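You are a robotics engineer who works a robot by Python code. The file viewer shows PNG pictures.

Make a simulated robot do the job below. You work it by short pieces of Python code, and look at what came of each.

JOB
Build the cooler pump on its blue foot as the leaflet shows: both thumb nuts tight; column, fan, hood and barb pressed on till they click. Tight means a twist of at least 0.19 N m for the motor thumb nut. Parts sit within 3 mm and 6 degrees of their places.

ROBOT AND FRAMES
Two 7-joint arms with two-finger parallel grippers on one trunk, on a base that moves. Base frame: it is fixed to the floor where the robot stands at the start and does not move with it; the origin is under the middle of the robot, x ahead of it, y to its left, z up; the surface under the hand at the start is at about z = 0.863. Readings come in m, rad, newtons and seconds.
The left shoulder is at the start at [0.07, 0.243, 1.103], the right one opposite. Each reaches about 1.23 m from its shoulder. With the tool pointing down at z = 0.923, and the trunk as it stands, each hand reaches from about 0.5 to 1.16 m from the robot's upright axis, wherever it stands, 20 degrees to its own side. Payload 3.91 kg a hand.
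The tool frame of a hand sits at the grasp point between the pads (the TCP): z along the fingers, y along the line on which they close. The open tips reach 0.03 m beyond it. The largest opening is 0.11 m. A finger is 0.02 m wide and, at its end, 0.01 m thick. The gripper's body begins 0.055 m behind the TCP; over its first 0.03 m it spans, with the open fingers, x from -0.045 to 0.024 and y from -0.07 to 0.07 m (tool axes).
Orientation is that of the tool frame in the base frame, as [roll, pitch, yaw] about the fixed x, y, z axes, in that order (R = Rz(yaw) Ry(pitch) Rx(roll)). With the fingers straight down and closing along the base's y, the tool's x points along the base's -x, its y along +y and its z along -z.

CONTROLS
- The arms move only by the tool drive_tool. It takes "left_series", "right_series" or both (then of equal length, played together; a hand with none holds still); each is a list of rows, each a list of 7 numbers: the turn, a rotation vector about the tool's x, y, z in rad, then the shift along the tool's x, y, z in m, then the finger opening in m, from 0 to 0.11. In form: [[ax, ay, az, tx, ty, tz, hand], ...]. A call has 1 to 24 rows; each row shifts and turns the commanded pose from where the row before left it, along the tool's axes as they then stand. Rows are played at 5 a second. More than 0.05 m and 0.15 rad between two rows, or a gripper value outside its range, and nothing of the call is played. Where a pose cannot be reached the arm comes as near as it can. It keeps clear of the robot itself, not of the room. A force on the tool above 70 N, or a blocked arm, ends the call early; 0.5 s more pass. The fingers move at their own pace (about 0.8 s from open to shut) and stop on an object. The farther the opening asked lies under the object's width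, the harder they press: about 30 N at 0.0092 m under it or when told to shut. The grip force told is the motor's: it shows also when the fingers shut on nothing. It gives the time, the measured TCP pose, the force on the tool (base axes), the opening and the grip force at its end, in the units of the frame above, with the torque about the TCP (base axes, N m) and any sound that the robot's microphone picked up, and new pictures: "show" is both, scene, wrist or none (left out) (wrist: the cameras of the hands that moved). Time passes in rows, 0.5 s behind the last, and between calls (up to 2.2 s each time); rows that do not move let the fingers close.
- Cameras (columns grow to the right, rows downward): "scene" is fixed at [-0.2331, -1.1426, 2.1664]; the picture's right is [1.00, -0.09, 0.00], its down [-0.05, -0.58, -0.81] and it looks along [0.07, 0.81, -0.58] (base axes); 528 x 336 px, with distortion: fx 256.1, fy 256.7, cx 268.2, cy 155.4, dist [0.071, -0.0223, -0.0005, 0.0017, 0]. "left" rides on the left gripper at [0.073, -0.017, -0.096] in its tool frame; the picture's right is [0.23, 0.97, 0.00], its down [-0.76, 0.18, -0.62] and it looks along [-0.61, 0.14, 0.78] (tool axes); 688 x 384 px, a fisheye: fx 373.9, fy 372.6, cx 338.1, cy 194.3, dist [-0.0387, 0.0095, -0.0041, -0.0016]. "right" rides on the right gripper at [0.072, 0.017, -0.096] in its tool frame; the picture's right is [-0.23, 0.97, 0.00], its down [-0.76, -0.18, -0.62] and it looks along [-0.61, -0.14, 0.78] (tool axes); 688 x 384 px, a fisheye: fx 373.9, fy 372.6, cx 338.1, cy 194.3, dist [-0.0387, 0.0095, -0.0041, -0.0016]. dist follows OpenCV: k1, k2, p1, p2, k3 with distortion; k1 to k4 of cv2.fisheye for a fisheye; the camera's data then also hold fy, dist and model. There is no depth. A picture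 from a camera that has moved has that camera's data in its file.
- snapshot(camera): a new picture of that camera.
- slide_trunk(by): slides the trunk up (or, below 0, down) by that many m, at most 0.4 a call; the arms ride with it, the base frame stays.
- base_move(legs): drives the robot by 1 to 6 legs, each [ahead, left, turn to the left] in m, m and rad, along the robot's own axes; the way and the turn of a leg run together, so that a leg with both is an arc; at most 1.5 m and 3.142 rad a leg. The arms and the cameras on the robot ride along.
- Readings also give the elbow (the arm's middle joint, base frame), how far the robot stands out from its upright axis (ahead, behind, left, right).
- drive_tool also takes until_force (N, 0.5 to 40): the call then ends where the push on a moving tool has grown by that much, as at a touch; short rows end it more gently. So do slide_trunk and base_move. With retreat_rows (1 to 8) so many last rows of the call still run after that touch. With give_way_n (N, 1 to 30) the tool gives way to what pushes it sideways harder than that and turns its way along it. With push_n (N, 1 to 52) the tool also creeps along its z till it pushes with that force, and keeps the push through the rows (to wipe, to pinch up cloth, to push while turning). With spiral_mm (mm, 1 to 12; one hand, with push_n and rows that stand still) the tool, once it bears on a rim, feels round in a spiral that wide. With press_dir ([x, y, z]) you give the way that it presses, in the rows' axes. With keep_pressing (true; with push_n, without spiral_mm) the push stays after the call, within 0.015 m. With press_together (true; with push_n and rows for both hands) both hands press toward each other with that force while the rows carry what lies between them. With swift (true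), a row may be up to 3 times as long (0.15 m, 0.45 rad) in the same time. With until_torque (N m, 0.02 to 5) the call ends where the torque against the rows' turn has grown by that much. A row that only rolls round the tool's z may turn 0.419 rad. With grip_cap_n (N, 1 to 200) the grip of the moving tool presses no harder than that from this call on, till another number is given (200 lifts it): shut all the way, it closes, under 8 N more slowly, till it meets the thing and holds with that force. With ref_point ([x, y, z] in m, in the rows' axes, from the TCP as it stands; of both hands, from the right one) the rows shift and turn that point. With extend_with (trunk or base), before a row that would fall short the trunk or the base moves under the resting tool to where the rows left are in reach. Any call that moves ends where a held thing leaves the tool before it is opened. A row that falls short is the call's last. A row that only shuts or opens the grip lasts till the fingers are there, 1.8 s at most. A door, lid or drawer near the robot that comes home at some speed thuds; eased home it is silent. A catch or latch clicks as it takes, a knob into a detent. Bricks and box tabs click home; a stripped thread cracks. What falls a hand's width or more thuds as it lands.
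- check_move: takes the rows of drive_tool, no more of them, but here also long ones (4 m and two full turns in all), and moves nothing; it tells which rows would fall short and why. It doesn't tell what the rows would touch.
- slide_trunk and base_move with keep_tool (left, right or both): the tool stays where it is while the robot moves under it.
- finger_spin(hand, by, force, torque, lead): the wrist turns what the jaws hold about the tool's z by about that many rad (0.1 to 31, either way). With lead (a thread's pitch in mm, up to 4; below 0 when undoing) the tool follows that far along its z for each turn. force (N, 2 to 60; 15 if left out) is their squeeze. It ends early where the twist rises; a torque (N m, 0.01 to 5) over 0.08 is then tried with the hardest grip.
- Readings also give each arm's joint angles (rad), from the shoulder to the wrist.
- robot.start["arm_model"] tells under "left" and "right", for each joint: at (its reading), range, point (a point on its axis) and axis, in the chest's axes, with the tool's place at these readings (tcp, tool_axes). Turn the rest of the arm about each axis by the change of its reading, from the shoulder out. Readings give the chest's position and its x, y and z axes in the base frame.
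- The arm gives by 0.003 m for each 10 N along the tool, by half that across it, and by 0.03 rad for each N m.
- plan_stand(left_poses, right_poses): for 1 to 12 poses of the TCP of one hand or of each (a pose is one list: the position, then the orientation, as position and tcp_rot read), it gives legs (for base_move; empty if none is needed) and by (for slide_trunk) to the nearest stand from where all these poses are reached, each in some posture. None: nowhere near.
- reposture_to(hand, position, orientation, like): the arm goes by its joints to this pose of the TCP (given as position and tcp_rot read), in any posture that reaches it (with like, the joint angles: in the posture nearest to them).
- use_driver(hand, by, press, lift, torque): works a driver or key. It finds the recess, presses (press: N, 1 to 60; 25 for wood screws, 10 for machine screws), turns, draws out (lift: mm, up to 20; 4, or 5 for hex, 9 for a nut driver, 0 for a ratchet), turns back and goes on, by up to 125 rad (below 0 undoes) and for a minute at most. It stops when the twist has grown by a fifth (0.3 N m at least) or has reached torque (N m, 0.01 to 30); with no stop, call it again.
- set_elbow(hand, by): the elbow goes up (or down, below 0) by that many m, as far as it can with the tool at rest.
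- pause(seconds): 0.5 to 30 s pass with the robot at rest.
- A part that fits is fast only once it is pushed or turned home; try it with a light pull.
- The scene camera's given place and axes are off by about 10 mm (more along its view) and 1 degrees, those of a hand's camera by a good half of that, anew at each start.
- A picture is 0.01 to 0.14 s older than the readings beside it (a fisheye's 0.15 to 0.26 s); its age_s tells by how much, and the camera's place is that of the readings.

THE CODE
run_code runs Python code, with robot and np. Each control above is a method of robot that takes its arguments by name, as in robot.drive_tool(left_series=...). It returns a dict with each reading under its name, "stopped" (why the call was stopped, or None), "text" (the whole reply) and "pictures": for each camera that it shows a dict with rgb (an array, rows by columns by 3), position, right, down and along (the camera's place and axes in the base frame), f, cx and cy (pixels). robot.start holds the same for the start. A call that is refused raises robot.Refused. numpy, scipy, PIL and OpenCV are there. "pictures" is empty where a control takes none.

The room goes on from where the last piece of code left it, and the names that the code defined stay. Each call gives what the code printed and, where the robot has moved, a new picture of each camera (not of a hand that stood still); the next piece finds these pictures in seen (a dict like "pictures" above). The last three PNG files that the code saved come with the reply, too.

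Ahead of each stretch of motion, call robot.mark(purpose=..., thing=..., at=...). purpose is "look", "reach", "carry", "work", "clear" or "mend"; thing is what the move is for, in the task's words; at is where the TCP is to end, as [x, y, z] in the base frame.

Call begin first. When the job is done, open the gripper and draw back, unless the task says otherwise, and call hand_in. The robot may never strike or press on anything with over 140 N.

Request:
begin()

```text
The code runs in /workdir/runs/start0.
time_s: 0.0
left_position: [0.4819, 0.6117, 1.131]
left_tcp_rot: [3.142, 0.0, -3.14]
left_ft_force: [0.7, 0.6, -0.3]
left_torque: [0.02, 0.03, 0.0]
left_width: 0.1098
left_grip_force: 0.0
left_joint angles: [-1.136, 1.489, 1.642, 2.091, 1.799, -2.019, 0.487]
left_elbow: [0.0637, 0.7837, 1.1018]
right_position: [0.725, 0.0864, 1.1893]
right_tcp_rot: [-3.139, 0.001, 3.141]
right_ft_force: [-0.4, -0.8, -0.5]
right_torque: [-0.02, 0.03, 0.01]
right_width: 0.1097
right_grip_force: 0.0
right_joint angles: [1.688, 0.281, -1.178, 1.613, -1.435, 1.983, -1.759]
right_elbow: [0.5953, -0.3572, 1.18]
trunk travel left (down, up): [-0.548, 0.392]
robot x, y, heading: [-0.0015, -0.0028, -0.001]
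stands out: [0.778, 0.27, 0.868, 0.442]
chest position: [0.0086, 0.0043, 1.1027]
chest axes: [[1.0, 0.0, -0.0077], [0.0, 1.0, -0.0045], [0.0077, 0.0045, 1.0]]
at 0 s; pictures: scene, right, left
```

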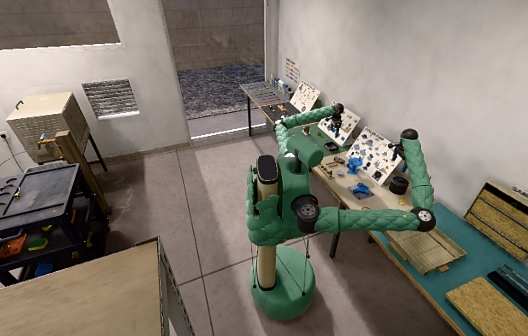

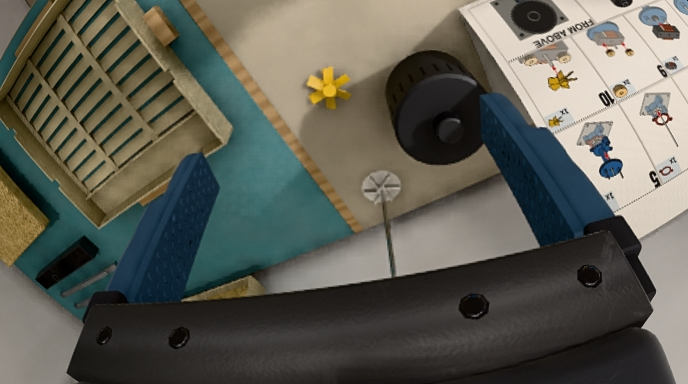

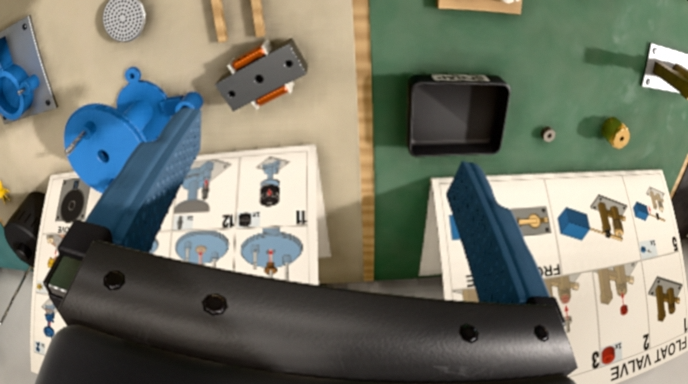

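```python
from PIL import Image
import cv2, json
s=robot.start
print(s.keys())
for k,v in s['pictures'].items():
    print(k,{a:(b if a!='rgb' else b.shape) for a,b in v.items()})
print(s['arm_model'])
im=Image.fromarray(s['pictures']['scene']['rgb']).crop((270,60,470,260)).resize((1200,1200),Image.LANCZOS); im.save('a.png')
for k in ['left','right']:
    Image.fromarray(s['pictures'][k]['rgb']).rotate(180).resize((1376,768),Image.LANCZOS).save(k+'.png')
```

```text
dict_keys(['stopped', 'text', 'time_s', 'left_position', 'left_tcp_rot', 'left_ft_force', 'left_torque', 'left_width', 'left_grip_force', 'left_joint angles', 'left_elbow', 'right_position', 'right_tcp_rot', 'right_ft_force', 'right_torque', 'right_width', 'right_grip_force', 'right_joint angles', 'right_elbow', 'trunk travel left (down, up)', 'robot x, y, heading', 'stands out', 'chest position', 'chest axes', 'pictures', 'arm_model'])
scene {'position': array([-0.2331, -1.1426,  2.1664]), 'right': array([ 0.9962, -0.0869,  0.    ]), 'down': array([-0.0505, -0.5788, -0.8139]), 'along': array([ 0.0707,  0.8109, -0.5809]), 'f': 256.1, 'cx': 268.2, 'cy': 155.4, 'fy': 256.7, 'dist': array([ 0.071 , -0.0223, -0.0005,  0.0017,  0.    ]), 'model': 'radial', 'age_s': 0.023, 'rgb': (336, 528, 3)}
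right {'position': array([0.6511, 0.1027, 1.2856]), 'right': array([ 2.279e-01,  9.737e-01, -8.000e-04]), 'down': array([ 0.7614, -0.1777,  0.6234]), 'along': array([ 0.6069, -0.1427, -0.7819]), 'f': 373.9, 'cx': 338.1, 'cy': 194.3, 'fy': 372.6, 'dist': array([-0.0387,  0.0095, -0.0041, -0.0016]), 'model': 'fisheye', 'age_s': 0.234, 'rgb': (384, 688, 3)}
left {'position': array([0.4092, 0.596 , 1.2271]), 'right': array([-2.262e-01,  9.741e-01, -1.000e-04]), 'down': array([0.7621, 0.1769, 0.6228]), 'along': array([ 0.6067,  0.1408, -0.7824]), 'f': 373.9, 'cx': 338.1, 'cy': 194.3, 'fy': 372.6, 'dist': array([-0.0387,  0.0095, -0.0041, -0.0016]), 'model': 'fisheye', 'age_s': 0.233, 'rgb': (384, 688, 3)}
{'left': {'at': [-1.13621, 1.48789, 1.64288, 2.09073, 1.79926, -2.019, 0.48677], 'range': [[-1.15192, 2.96706], [-0.40143, 2.56563], [-2.56563, 2.56563], [0.03491, 2.51327], [-2.86234, 2.86234], [-2.00713, 2.00713], [-3.00197, 3.00197]], 'point': [[0.0615, 0.1509, 0.0019], [0.0615, 0.2376, 0.0023], [0.0494, 0.3993, -0.0027], [0.0532, 0.7796, 0.0037], [0.193, 0.7452, 0.0823], [0.4612, 0.6008, 0.2321], [0.462, 0.6013, 0.1771]], 'axis': [[0.0, -1.0, -0.0045], [0.428, 0.0041, -0.9038], [0.0748, -0.9967, 0.031], [0.4917, 0.0099, -0.8707], [-0.7901, 0.4254, -0.4414], [-0.4679, -0.8837, -0.0141], [-0.0145, -0.0083, 0.9999]], 'slides': [False, False, False, False, False, False, False], 'tcp': [0.464, 0.6024, 0.0422], 'tool_axes': [[-0.9999, 0.0003, -0.0145], [0.0001, 1.0, 0.0083], [0.0145, 0.0083, -0.9999]]}, 'right': {'at': [1.68826, 0.28065, -1.17862, 1.61216, -1.43536, 1.98304, -1.75999], 'range': [[-1.15192, 2.96706], [-0.40143, 2.56563], [-2.56563, 2.56563], [0.03491, 2.51327], [-2.86234, 2.86234], [-2.00713, 2.00713], [-3.00197, 3.00197]], 'point': [[0.0615, -0.1608, 0.0005],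 [0.0615, -0.2474, 0.0001], [0.2162, -0.2925, 0.0194], [0.5848, -0.3646, 0.0797], [0.647, -0.2303, 0.1503], [0.7036, 0.0741, 0.2894], [0.7044, 0.0745, 0.2344]], 'axis': [[0.0, -1.0, -0.0045], [0.1249, 0.0044, -0.9922], [0.9534, -0.2775, 0.1188], [-0.2204, -0.3714, 0.9019], [0.1666, 0.8968, 0.4099], [-0.982, 0.1883, -0.0128], [0.0145, 0.0076, -0.9999]], 'slides': [False, False, False, False, False, False, False], 'tcp': [0.7063, 0.0756, 0.0995], 'tool_axes': [[-0.9999, 0.0001, -0.0145], [0.0, 1.0, 0.0076], [0.0145, 0.0076, -0.9999]]}}
at 0 s; pictures: a.png, left.png, right.png
```

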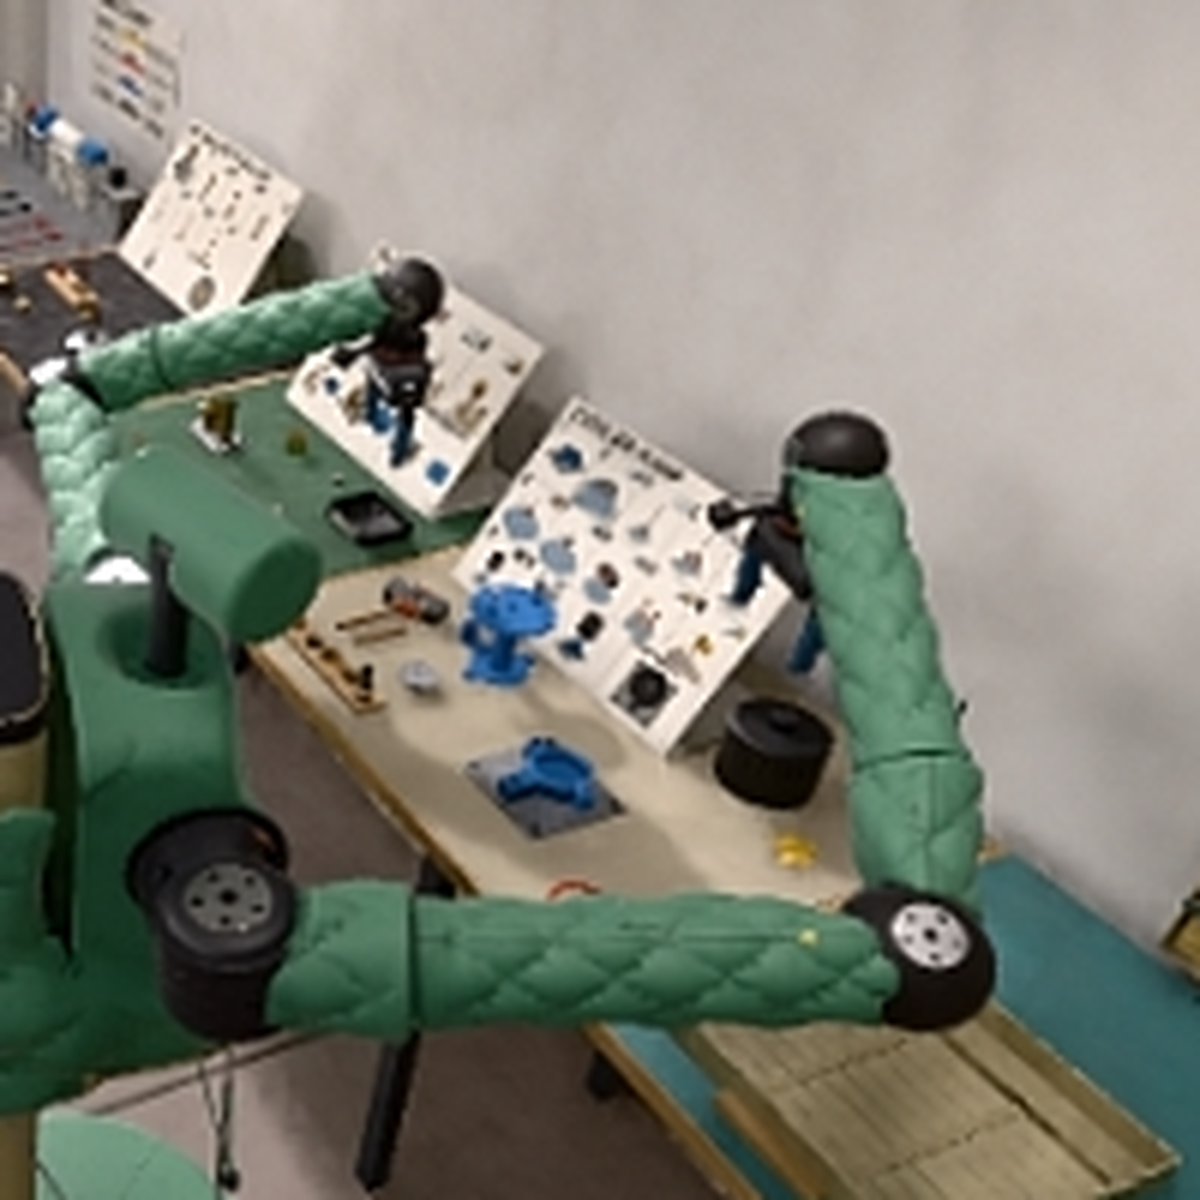

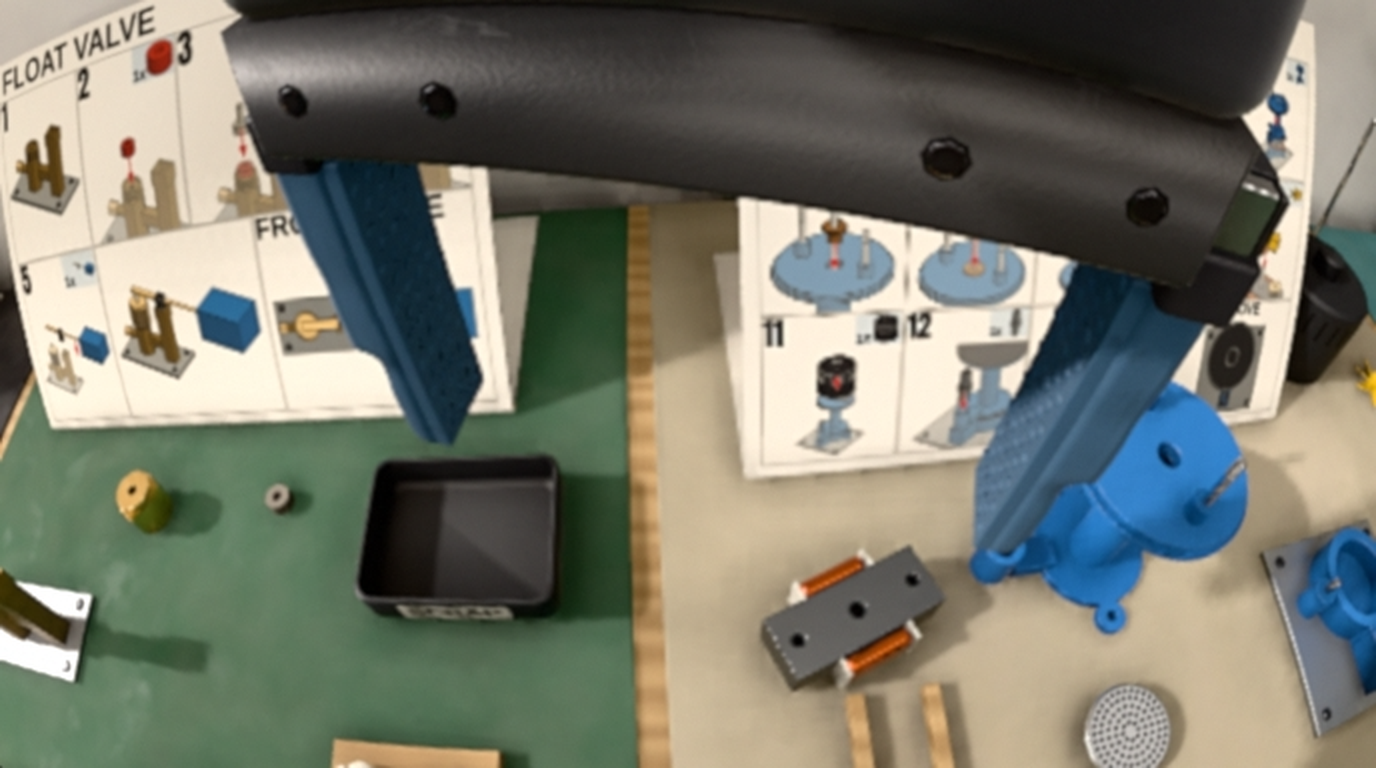

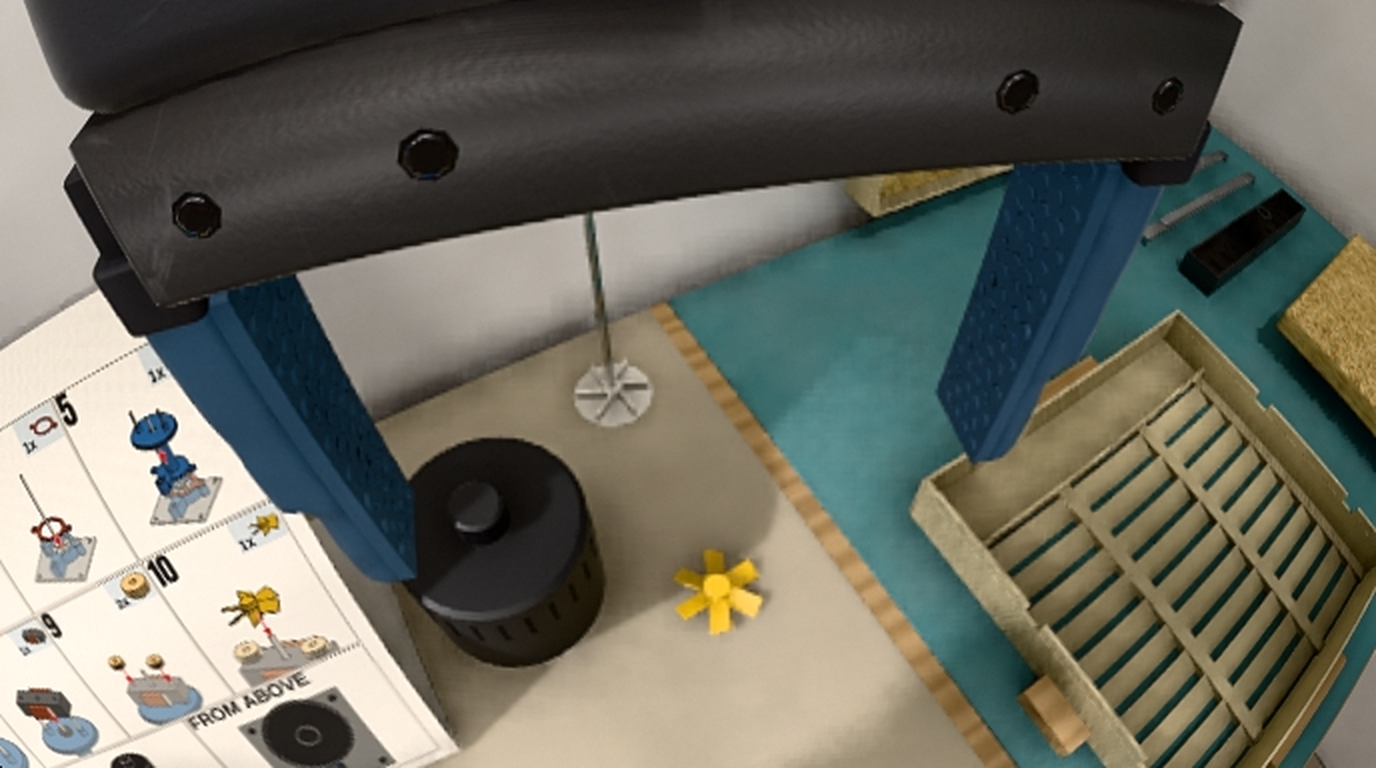

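```python
import numpy as np, cv2
from PIL import Image, ImageDraw
from scipy.spatial.transform import Rotation as Rot
np.set_printoptions(precision=4,suppress=True,linewidth=150)
def Kof(p): return np.array([[p['f'],0,p['cx']],[0,p.get('fy',p['f']),p['cy']],[0,0,1.]])
def Rof(p): 
    R=np.stack([p['right'],p['down'],p['along']],1); u,_,vt=np.linalg.svd(R); return u@vt
def rays(p,uv):
    uv=np.asarray(uv,float).reshape(-1,2)
    if p['model']=='fisheye':
        x=(uv[:,0]-p['cx'])/p['f']; y=(uv[:,1]-p['cy'])/p['fy']; td=np.hypot(x,y); t=td.copy(); k=p['dist']
        for _ in range(20):
            f=t*(1+k[0]*t**2+k[1]*t**4+k[2]*t**6+k[3]*t**8)-td
            t=t-f/(1+3*k[0]*t**2+5*k[1]*t**4+7*k[2]*t**6+9*k[3]*t**8)
        s_=np.sin(t)/np.maximum(td,1e-9)
        d=np.stack([x*s_,y*s_,np.cos(t)],1)
    else:
        n=cv2.undistortPoints(uv.reshape(-1,1,2),Kof(p),np.array(p['dist'],float)).reshape(-1,2)
        d=np.c_[n,np.ones(len(n))]; d/=np.linalg.norm(d,axis=1)[:,None]
    return d@Rof(p).T
def proj(p,X):
    X=np.asarray(X,float).reshape(-1,3); c=(X-p['position'])@Rof(p)
    if p['model']=='fisheye':
        r=np.hypot(c[:,0],c[:,1]); t=np.arctan2(r,c[:,2]); k=p['dist']
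        td=t*(1+k[0]*t**2+k[1]*t**4+k[2]*t**6+k[3]*t**8); td=np.where(t>1.35,50,td); s_=td/np.maximum(r,1e-9)
        return np.stack([p['cx']+p['f']*c[:,0]*s_,p['cy']+p['fy']*c[:,1]*s_],1)
    x=c[:,0]/c[:,2]; y=c[:,1]/c[:,2]; r2=x*x+y*y; k=p['dist']
    ra=1+k[0]*r2+k[1]*r2**2+k[4]*r2**3
    xd=x*ra+2*k[2]*x*y+k[3]*(r2+2*x*x); yd=y*ra+k[2]*(r2+2*y*y)+2*k[3]*x*y
    return np.stack([p['cx']+p['f']*xd,p['cy']+p['fy']*yd],1)
def onz(p,uv,z):
    d=rays(p,uv); t=(z-p['position'][2])/d[:,2]; return (p['position']+d*t[:,None]).squeeze()
def tri(obs):
    A=np.zeros((3,3)); b=np.zeros(3)
    for p,uv in obs:
        d=rays(p,uv)[0]; M=np.eye(3)-np.outer(d,d); A+=M; b+=M@p['position']
    X=np.linalg.solve(A,b)
    return X,[ (proj(p,X)[0]-uv).round(1).tolist() for p,uv in obs]
def planeview(p,O,U,V,w,h,res):
    i,j=np.meshgrid(np.arange(int(w/res)),np.arange(int(h/res)))
    X=np.asarray(O)+i.reshape(-1,1)*res*np.asarray(U)+j.reshape(-1,1)*res*np.asarray(V)
    uv=proj(p,X).astype(np.float32).reshape(i.shape+(2,))
    return cv2.remap(p['rgb'],uv[...,0],uv[...,1],cv2.INTER_CUBIC)
def topview(p,x0,x1,y0,y1,z,res=0.001,grid=0.05,fn=None):
    # up = +x, left = +y
    im=planeview(p,[x1,y1,z],[0,-1,0],[-1,0,0],y1-y0,x1-x0,res)
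    im=Image.fromarray(im); d=ImageDraw.Draw(im,'RGBA')
    if grid:
        for x in np.arange(np.ceil(x0/grid)*grid,x1,grid):
            r=(x1-x)/res; d.line([(0,r),(im.width,r)],fill=(255,0,255,60)); d.text((2,r),'%.3f'%x,fill=(255,0,0,255))
        for y in np.arange(np.ceil(y0/grid)*grid,y1,grid):
            c=(y1-y)/res; d.line([(c,0),(c,im.height)],fill=(255,0,255,60)); d.text((c+1,2),'%.3f'%y,fill=(255,0,0,255))
    if fn: im.save(fn)
    return im
P0=s['pictures']
topview(P0['scene'],0.2,1.2,-0.3,0.9,0.863,fn='a.png')
topview(P0['left'],0.2,1.2,-0.3,0.9,0.863,fn='b.png')
topview(P0['right'],0.2,1.2,-0.3,0.9,0.863,fn='c.png')
```

```text
at 0 s; pictures: a.png, b.png, c.png
```

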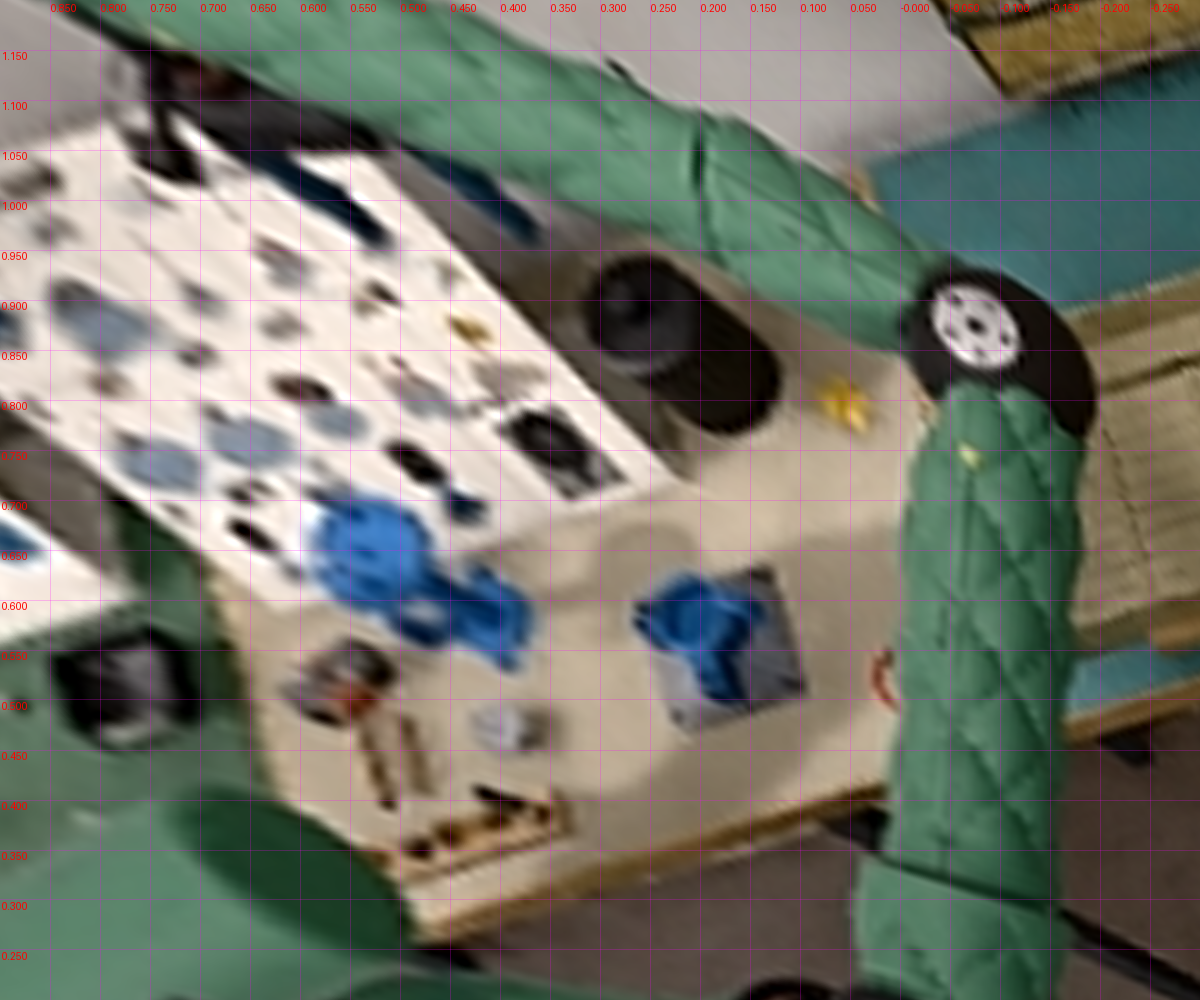

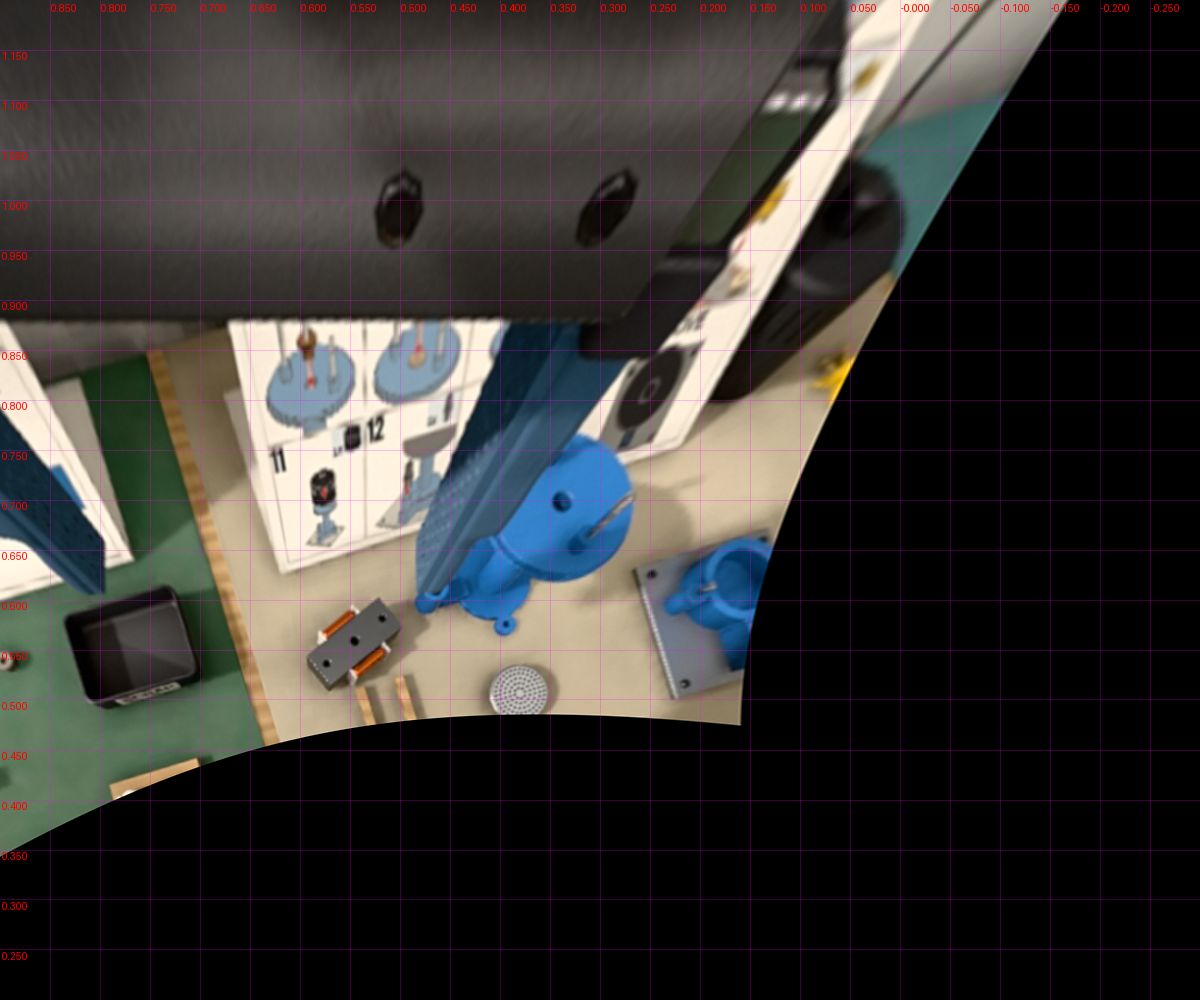

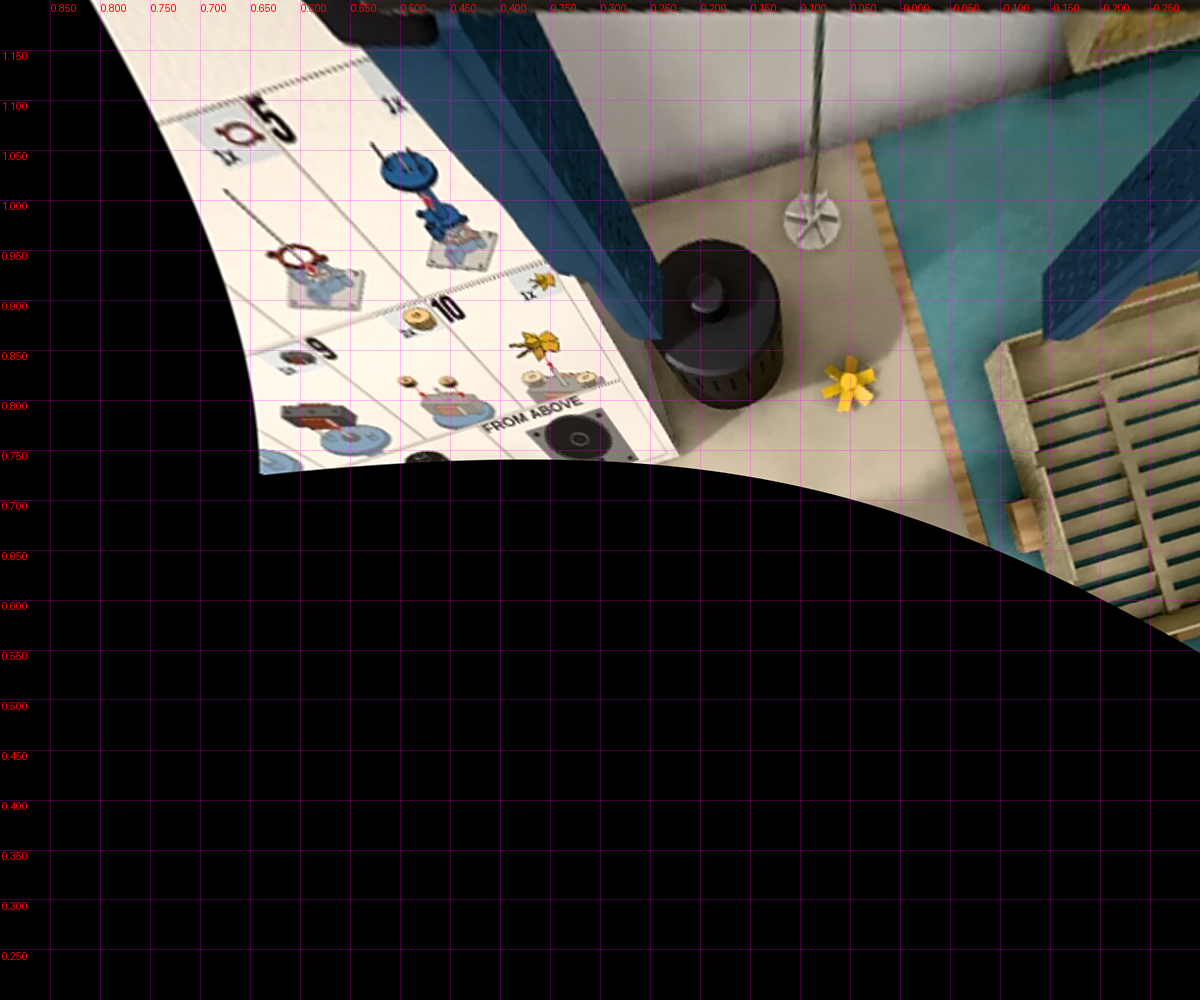

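```python
def unrot(u,v,k=2): return np.array([687.5-u/k,383.5-v/k])
BL=onz(P0['left'],unrot(746,476),0.865); BR=onz(P0['left'],unrot(1275,418),0.865); BR2=onz(P0['right'],unrot(458,748),0.865)
print(BL,BR,BR2,np.linalg.norm(BL-BR))
u=(BR-BL)/np.linalg.norm(BR-BL)
def onplane(p,uv,O,n):
    d=rays(p,uv)[0]; return p['position']+d*((O-p['position'])@n)/(d@n)
TR=onplane(P0['left'],unrot(1312,24),BR,u); print(TR,TR-BR,np.linalg.norm(TR-BR))
sBL=onz(P0['scene'],[345.3-.5,155.8-.5],0.865)
TL=onplane(P0['scene'],[366.3-.5,126.2-.5],sBL,u); print(TL-sBL,np.linalg.norm(TL-sBL))
print(tri([(P0['left'],unrot(1232,355)),(P0['right'],unrot(309,735))]))
print(tri([(P0['left'],unrot(1277,106)),(P0['right'],unrot(154,430))]))
print(np.degrees(np.arctan2(u[0],-u[1])))
AM=s['arm_model']
def fk(hand,q,chest=None,full=False):
    m=AM[hand]; R=np.eye(3); t=np.zeros(3); pts=[]; axs=[]
    for i in range(7):
        a=np.array(m['axis'][i]); a/=np.linalg.norm(a); p=np.array(m['point'][i])
        pts.append(R@p+t); axs.append(R@a)
        Ri=Rot.from_rotvec(a*(q[i]-m['at'][i])).as_matrix()
        t=t+R@(p-Ri@p); R=R@Ri
    tcp=R@np.array(m['tcp'])+t; Rt=R@np.array(m['tool_axes']).T
    cp,cR=chest
    tcp=cp+cR@tcp; Rt=cR@Rt
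    if full: return tcp,Rt,np.array(pts)@cR.T+cp,np.array(axs)@cR.T
    return tcp,Rt
def chest_of(r): return np.array(r['chest position']),np.array(r['chest axes']).T
for h in ['left','right']:
    print(fk(h,s[h+'_joint angles'],chest_of(s),True))
```

```text
[0.6272 0.6192 0.865 ] [0.7519 0.2226 0.865 ] [0.7455 0.2212 0.865 ] 0.4157384821339859
[0.8978 0.2685 1.1221] [0.146  0.0459 0.2571] 0.2992245093860633
[0.1439 0.0453 0.2581] 0.29897757902882005
(array([0.7524, 0.2974, 0.9121]), [[-0.8, -2.6], [2.1, 2.8]])
(array([0.8476, 0.3043, 1.0655]), [[0.1, 0.4], [-0.4, -0.6]])
17.45682771155034
(array([0.4733, 0.6064, 1.1385]), array([[-1.    ,  0.0011,  0.0062],
       [ 0.0012,  1.    ,  0.0045],
       [-0.0062,  0.0045, -1.    ]]), array([[0.0701, 0.1552, 1.1034],
       [0.0701, 0.2419, 1.1035],
       [0.0581, 0.4036, 1.0979],
       [0.0624, 0.7839, 1.1027],
       [0.2028, 0.7497, 1.1803],
       [0.4721, 0.6055, 1.3284],
       [0.4724, 0.6058, 1.2734]]), array([[-0.    , -1.    ,  0.    ],
       [ 0.4212,  0.    , -0.907 ],
       [ 0.074 , -0.9967,  0.0345],
       [ 0.4844,  0.0058, -0.8749],
       [-0.7932,  0.4246, -0.4365],
       [-0.469 , -0.8832, -0.0069],
       [-0.0062, -0.0045,  1.    ]]))
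(array([0.7154, 0.0802, 1.1965]), array([[-1.    ,  0.0004,  0.0067],
       [ 0.0004,  1.    ,  0.0037],
       [-0.0067,  0.0037, -1.    ]]), array([[ 0.0701, -0.1565,  1.1035],
       [ 0.0701, -0.2431,  1.1034],
       [ 0.2249, -0.2882,  1.1217],
       [ 0.594 , -0.3601,  1.1794],
       [ 0.6567, -0.2255,  1.249 ],
       [ 0.7141,  0.0795,  1.3865],
       [ 0.7145,  0.0797,  1.3314]]), array([[-0.    , -1.    ,  0.    ],
       [ 0.117 , -0.0001, -0.9932],
       [ 0.9542, -0.2773,  0.1124],
       [-0.2135, -0.3679,  0.9051],
       [ 0.1692,  0.8985,  0.405 ],
       [-0.9822,  0.1876, -0.0059],
       [ 0.0067,  0.0037, -1.    ]]))
at 0 s; pictures: none, as the robot has not moved
```

```python
LAST=dict(s)
def pose(r,h): return np.array(r[h+'_position']),Rot.from_euler('xyz',r[h+'_tcp_rot']).as_matrix()
CMD={h:pose(s,h) for h in ['left','right']}
CAMT={}
for h in ['left','right']:
    p,R=pose(s,h); c=P0[h]; CAMT[h]=(R.T@(c['position']-p),R.T@Rof(c)); print(CAMT[h])
def camat(h,p,R,T=None):
    t,Rc=(T or CAMT)[h]; c=dict(P0[h]); M=R@Rc
    c.update(position=p+R@t,right=M[:,0],down=M[:,1],along=M[:,2]); return c
RD=np.diag([-1.,1,-1])
def Rz(d): return Rot.from_euler('z',d,degrees=True).as_matrix()
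def Ry(d): return Rot.from_euler('y',d,degrees=True).as_matrix()
def Rx(d): return Rot.from_euler('x',d,degrees=True).as_matrix()
def ori(yaw=0,tilt=0,roll=0):
    # yaw about base z; tilt>0 points the fingers ahead
    return Rz(yaw)@Ry(-tilt)@Rx(roll)@RD
def rows_from(start,poses,widths):
    p,R=start; out=[]
    for (q,S),w in zip(poses,widths):
        out.append([*Rot.from_matrix(R.T@S).as_rotvec(),*(R.T@(q-p)),float(w)]); p,R=q,S
    return [[float(x) for x in r] for r in out]
def seg(a,b,step=0.04,astep=0.13,n=None):
    (p,R),(q,S)=a,b; rv=Rot.from_matrix(R.T@S).as_rotvec()
    if n is None: n=max(1,int(np.ceil(max(np.linalg.norm(q-p)/step,np.linalg.norm(rv)/astep))))
    return [(p+(q-p)*k/n,R@Rot.from_rotvec(rv*k/n).as_matrix()) for k in range(1,n+1)]
LU=u.copy(); LV=(TR-BR)/np.linalg.norm(TR-BR); LN=np.cross(LU,LV); LO=BL.copy()
def drawgrid(c,fn):
    im=Image.fromarray(c['rgb']).copy(); d=ImageDraw.Draw(im)
    for a in np.linspace(0.004,0.414,6):
        d.line([tuple(x) for x in proj(c,[LO+a*LU+b*LV for b in np.linspace(0,0.268,10)])],fill='red')
    for b in np.linspace(0.004,0.268,4):
        d.line([tuple(x) for x in proj(c,[LO+a*LU+b*LV for a in np.linspace(0,0.418,10)])],fill='red')
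    im.rotate(180).save(fn)
def lookpose(h,T,R,dist,uv):
    c=camat(h,np.zeros(3),R); d=rays(c,uv)[0]
    return T-d*dist-c['position']
T=LO+0.135*LU+0.14*LV
R=ori(3,25,0); p=lookpose('left',T,R,0.33,[318,135]); print(p)
drawgrid(camat('left',p,R),'a.png')
```

```text
(array([ 0.0727, -0.0156, -0.0961]), array([[ 0.2246, -0.7624, -0.6069],
       [ 0.9745,  0.1755,  0.1402],
       [-0.0003, -0.6229,  0.7823]]))
(array([ 0.0738,  0.016 , -0.0964]), array([[-0.2273, -0.7621, -0.6062],
       [ 0.9738, -0.1789, -0.1403],
       [-0.0015, -0.6222,  0.7829]]))
[0.5752 0.4999 1.1209]
at 0 s; pictures: a.png
```

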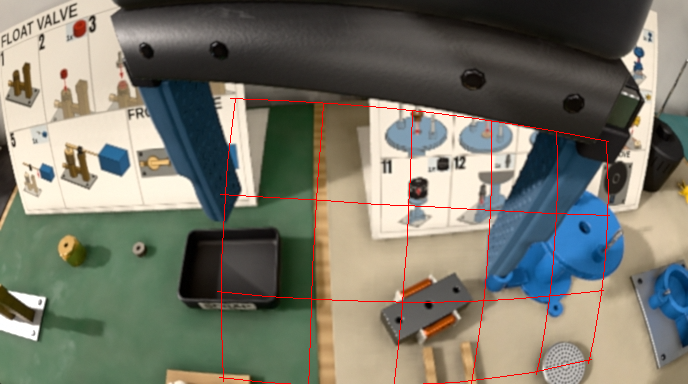

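```python
def pl(p,R): return [float(x) for x in [*p,*Rot.from_matrix(R).as_euler('xyz')]]
R=ori(3,25,0); pL=lookpose('left',T,R,0.335,[306,128]); RL=R
print(robot.check_move(left_series=rows_from(CMD['left'],seg(CMD['left'],(pL,RL)),[0.11]*24))['text'])
print(robot.plan_stand(left_poses=[pl([0.5,0.38,0.89],ori(0)),pl([0.6,0.19,0.9],ori(0)),pl([0.6,0.19,1.3],ori(0)),pl([0.38,0.42,0.9],ori(0))],right_poses=[pl([0.98,0.09,1.08],ori(0)),pl([0.6,0.19,1.3],ori(0)),pl([0.54,0.0,0.89],ori(0)),pl([0.81,0.05,0.89],ori(0))])['text'])
from scipy.optimize import least_squares
def ik(h,p,R,q0,chest,wm=0.02):
    rg=np.array(AM[h]['range']); mid=rg.mean(1); hw=(rg[:,1]-rg[:,0])/2
    def f(q):
        a,B=fk(h,q,chest)
        return np.r_[(a-p)*10,Rot.from_matrix(B@R.T).as_rotvec()*3,wm*((q-mid)/hw)**4]
    r=least_squares(f,np.clip(q0,rg[:,0]+1e-3,rg[:,1]-1e-3),bounds=(rg[:,0],rg[:,1]))
    return r.x,np.linalg.norm(r.fun[:6]),np.minimum(r.x-rg[:,0],rg[:,1]-r.x).min()
cp,cR=chest_of(s)
for dz in [0,0.15,0.25,0.35]:
    print('dz',dz)
    for h,p in [('left',[0.6,0.19,0.9]),('left',[0.6,0.19,1.28]),('left',[0.38,0.42,0.9]),('right',[0.98,0.09,1.08]),('right',[0.6,0.19,1.28]),('right',[0.6,0.19,1.05]),('right',[0.81,0.05,0.89]),('right',[0.54,0,0.89])]:
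        q,e,m=ik(h,np.array(p),ori(0),s[h+'_joint angles'],(cp+[0,0,dz],cR)); print(' ',h,p,q.round(2),round(e,3),round(m,2))
```

```text
every row is in reach
legs: [[0.075, 0.0, 0.0], [0.0, 0.0, 0.262]]
by: 0.2
dz 0
  left [0.6, 0.19, 0.9] [-0.93  2.4   0.77  2.21  1.78 -1.05  1.23] 0.0 0.17
  left [0.6, 0.19, 1.28] [-0.6   2.36  1.1   1.95  2.27 -1.6   1.02] 0.0 0.2
  left [0.38, 0.42, 0.9] [-0.49  1.35  0.55  2.51  1.55 -1.77  0.83] 0.307 0.0
  right [0.98, 0.09, 1.08] [ 1.84  0.04 -1.78  0.82 -1.24  1.61 -2.38] 0.0 0.4
  right [0.6, 0.19, 1.28] [ 2.29  0.16 -1.71  1.61 -0.86  1.55 -1.76] 0.0 0.46
  right [0.6, 0.19, 1.05] [ 1.99  0.18 -1.75  1.82 -1.19  1.39 -1.57] 0.0 0.58
  right [0.81, 0.05, 0.89] [ 1.69  0.35 -1.78  1.55 -1.45  1.41 -1.96] 0.0 0.6
  right [0.54, 0, 0.89] [ 1.74  0.54 -1.8   2.22 -1.54  1.37 -1.48] 0.0 0.29
dz 0.15
  left [0.6, 0.19, 0.9] [-1.14  2.48  0.67  2.16  1.53 -0.87  1.36] 0.0 0.02
  left [0.6, 0.19, 1.28] [-0.7   2.33  0.99  2.12  2.11 -1.39  1.08] 0.0 0.23
  left [0.38, 0.42, 0.9] [-0.64  1.31  0.27  2.51  1.14 -1.52  0.84] 0.008 0.0
  right [0.98, 0.09, 1.08] [ 1.66  0.07 -1.74  0.9  -1.4   1.5  -2.33] 0.0 0.48
  right [0.6, 0.19, 1.28] [ 2.11  0.18 -1.73  1.77 -1.06  1.43 -1.63] 0.0 0.58
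  right [0.6, 0.19, 1.05] [ 1.75  0.17 -1.78  1.85 -1.45  1.35 -1.49] 0.0 0.57
  right [0.81, 0.05, 0.89] [ 1.47  0.33 -1.76  1.49 -1.65  1.35 -1.96] 0.0 0.66
  right [0.54, 0, 0.89] [ 1.46  0.54 -1.82  2.16 -1.83  1.37 -1.48] 0.0 0.35
dz 0.25
  left [0.6, 0.19, 0.9] [-1.15  2.57  0.49  2.13  1.43 -0.63  1.42] 0.413 0.0
  left [0.6, 0.19, 1.28] [-0.78  2.35  0.89  2.19  1.98 -1.24  1.14] 0.0 0.22
  left [0.38, 0.42, 0.9] [-0.9   1.94  0.03  2.41  0.96 -0.82  1.27] 0.0 0.11
  right [0.98, 0.09, 1.08] [ 1.54  0.07 -1.71  0.88 -1.51  1.44 -2.33] 0.0 0.47
  right [0.6, 0.19, 1.28] [ 1.96  0.18 -1.75  1.83 -1.22  1.38 -1.56] 0.0 0.58
  right [0.6, 0.19, 1.05] [ 1.58  0.17 -1.8   1.83 -1.62  1.35 -1.48] 0.0 0.57
  right [0.81, 0.05, 0.89] [ 1.33  0.31 -1.74  1.41 -1.76  1.3  -1.99] 0.0 0.71
  right [0.54, 0, 0.89] [ 1.27  0.53 -1.83  2.07 -2.    1.35 -1.52] 0.0 0.44
dz 0.35
  left [0.6, 0.19, 0.9] [-1.15  2.57  0.36  2.12  1.33 -0.47  1.46] 1.19 0.0
  left [0.6, 0.19, 1.28] [-0.89  2.38  0.8   2.21  1.83 -1.09  1.2 ] 0.0 0.18
  left [0.38, 0.42, 0.9] [ 0.28  1.4  -1.11  2.27  0.85 -1.1   1.  ] 0.0 0.25
  right [0.98, 0.09, 1.08] [ 1.41  0.04 -1.68  0.8  -1.6   1.38 -2.36] 0.0 0.44
  right [0.6, 0.19, 1.28] [ 1.8   0.17 -1.77  1.85 -1.39  1.36 -1.5 ] 0.0 0.57
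  right [0.6, 0.19, 1.05] [ 1.41  0.16 -1.81  1.77 -1.78  1.34 -1.49] 0.0 0.57
  right [0.81, 0.05, 0.89] [ 1.2   0.26 -1.74  1.28 -1.85  1.23 -2.05] 0.0 0.66
  right [0.54, 0, 0.89] [ 1.12  0.51 -1.82  1.95 -2.13  1.31 -1.58] 0.0 0.57
at 0 s; pictures: scene
```

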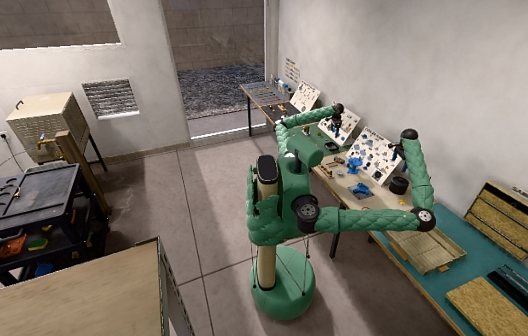

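```python
PICS=[]
def keep(r,pics,tag):
    for k,v in pics.items():
        v=dict(v); v['cam']=k; v['tag']=tag
        if k!='scene': v['tcp']=pose(r,k); v['w']=r[k+'_width']
        PICS.append(v)
keep(s,P0,'start')
def snap(cam,tag,n=3):
    rs=[robot.snapshot(camera=cam) for _ in range(n)]
    v=dict(rs[-1]['pictures'][cam]); v['rgb']=np.mean([r['pictures'][cam]['rgb'].astype(float) for r in rs],0).round().astype(np.uint8)
    r=rs[-1] if cam+'_position' in rs[-1] else LAST
    keep(r,{cam:v},tag); return PICS[-1]
def rep(r,h):
    print('t',r['time_s'],'stop',r['stopped'],'pos',r[h+'_position'],'rot',r[h+'_tcp_rot'],'F',r[h+'_ft_force'],'M',r[h+'_torque'],'w',r[h+'_width'],'g',r[h+'_grip_force'],'q',r[h+'_joint angles'])
robot.mark(purpose='look',thing='leaflet',at=[float(x) for x in pL])
r=robot.slide_trunk(by=0.22); LAST=r; print(r['text'])
CMD={h:pose(r,h) for h in ['left','right']}
rr=robot.snapshot(camera='right'); print(rr.keys(),rr['text'])
a=snap('right','up'); b=snap('left','up')
def show(p,fn,k=2): Image.fromarray(p['rgb']).rotate(180).resize((688*k,384*k),Image.LANCZOS).save(fn)
show(a,'a.png'); show(b,'b.png')
print(ik('left',pL,RL,[1.5,1.0,-1.7,2.2,1.5,-1.5,0.8],chest_of(r)))
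```

```text
time_s: 3.2
left_position: [0.4826, 0.6138, 1.3501]
left_tcp_rot: [-3.14, -0.002, -3.14]
left_ft_force: [0.0, 0.0, -0.3]
left_torque: [0.01, 0.0, -0.01]
left_width: 0.1098
left_grip_force: 0.1
left_joint angles: [-1.093, 1.484, 1.599, 2.096, 1.798, -2.021, 0.489]
left_elbow: [0.0605, 0.7851, 1.3188]
right_position: [0.7244, 0.0858, 1.4095]
right_tcp_rot: [-3.139, 0.0, 3.141]
right_ft_force: [0.5, 0.5, 0.3]
right_torque: [-0.01, -0.03, 0.01]
right_width: 0.1097
right_grip_force: 0.1
right_joint angles: [1.682, 0.283, -1.176, 1.618, -1.438, 1.984, -1.758]
right_elbow: [0.5944, -0.3616, 1.3979]
trunk travel left (down, up): [-0.768, 0.172]
robot x, y, heading: [-0.0015, -0.0028, -0.001]
stands out: [0.779, 0.27, 0.869, 0.442]
chest position: [0.0106, 0.0066, 1.3235]
chest axes: [[1.0, -0.0001, -0.0078], [0.0, 1.0, -0.0045], [0.0078, 0.0045, 1.0]]
dict_keys(['stopped', 'text', 'taken', 'pictures']) taken
(array([ 0.1733,  1.7744, -0.3463,  2.2949,  1.2752, -1.0009,  0.8567]), np.float64(8.334961745853138e-05), np.float64(0.21840106007930915))
at 3 s; pictures: scene, right, left, a.png, b.png
```

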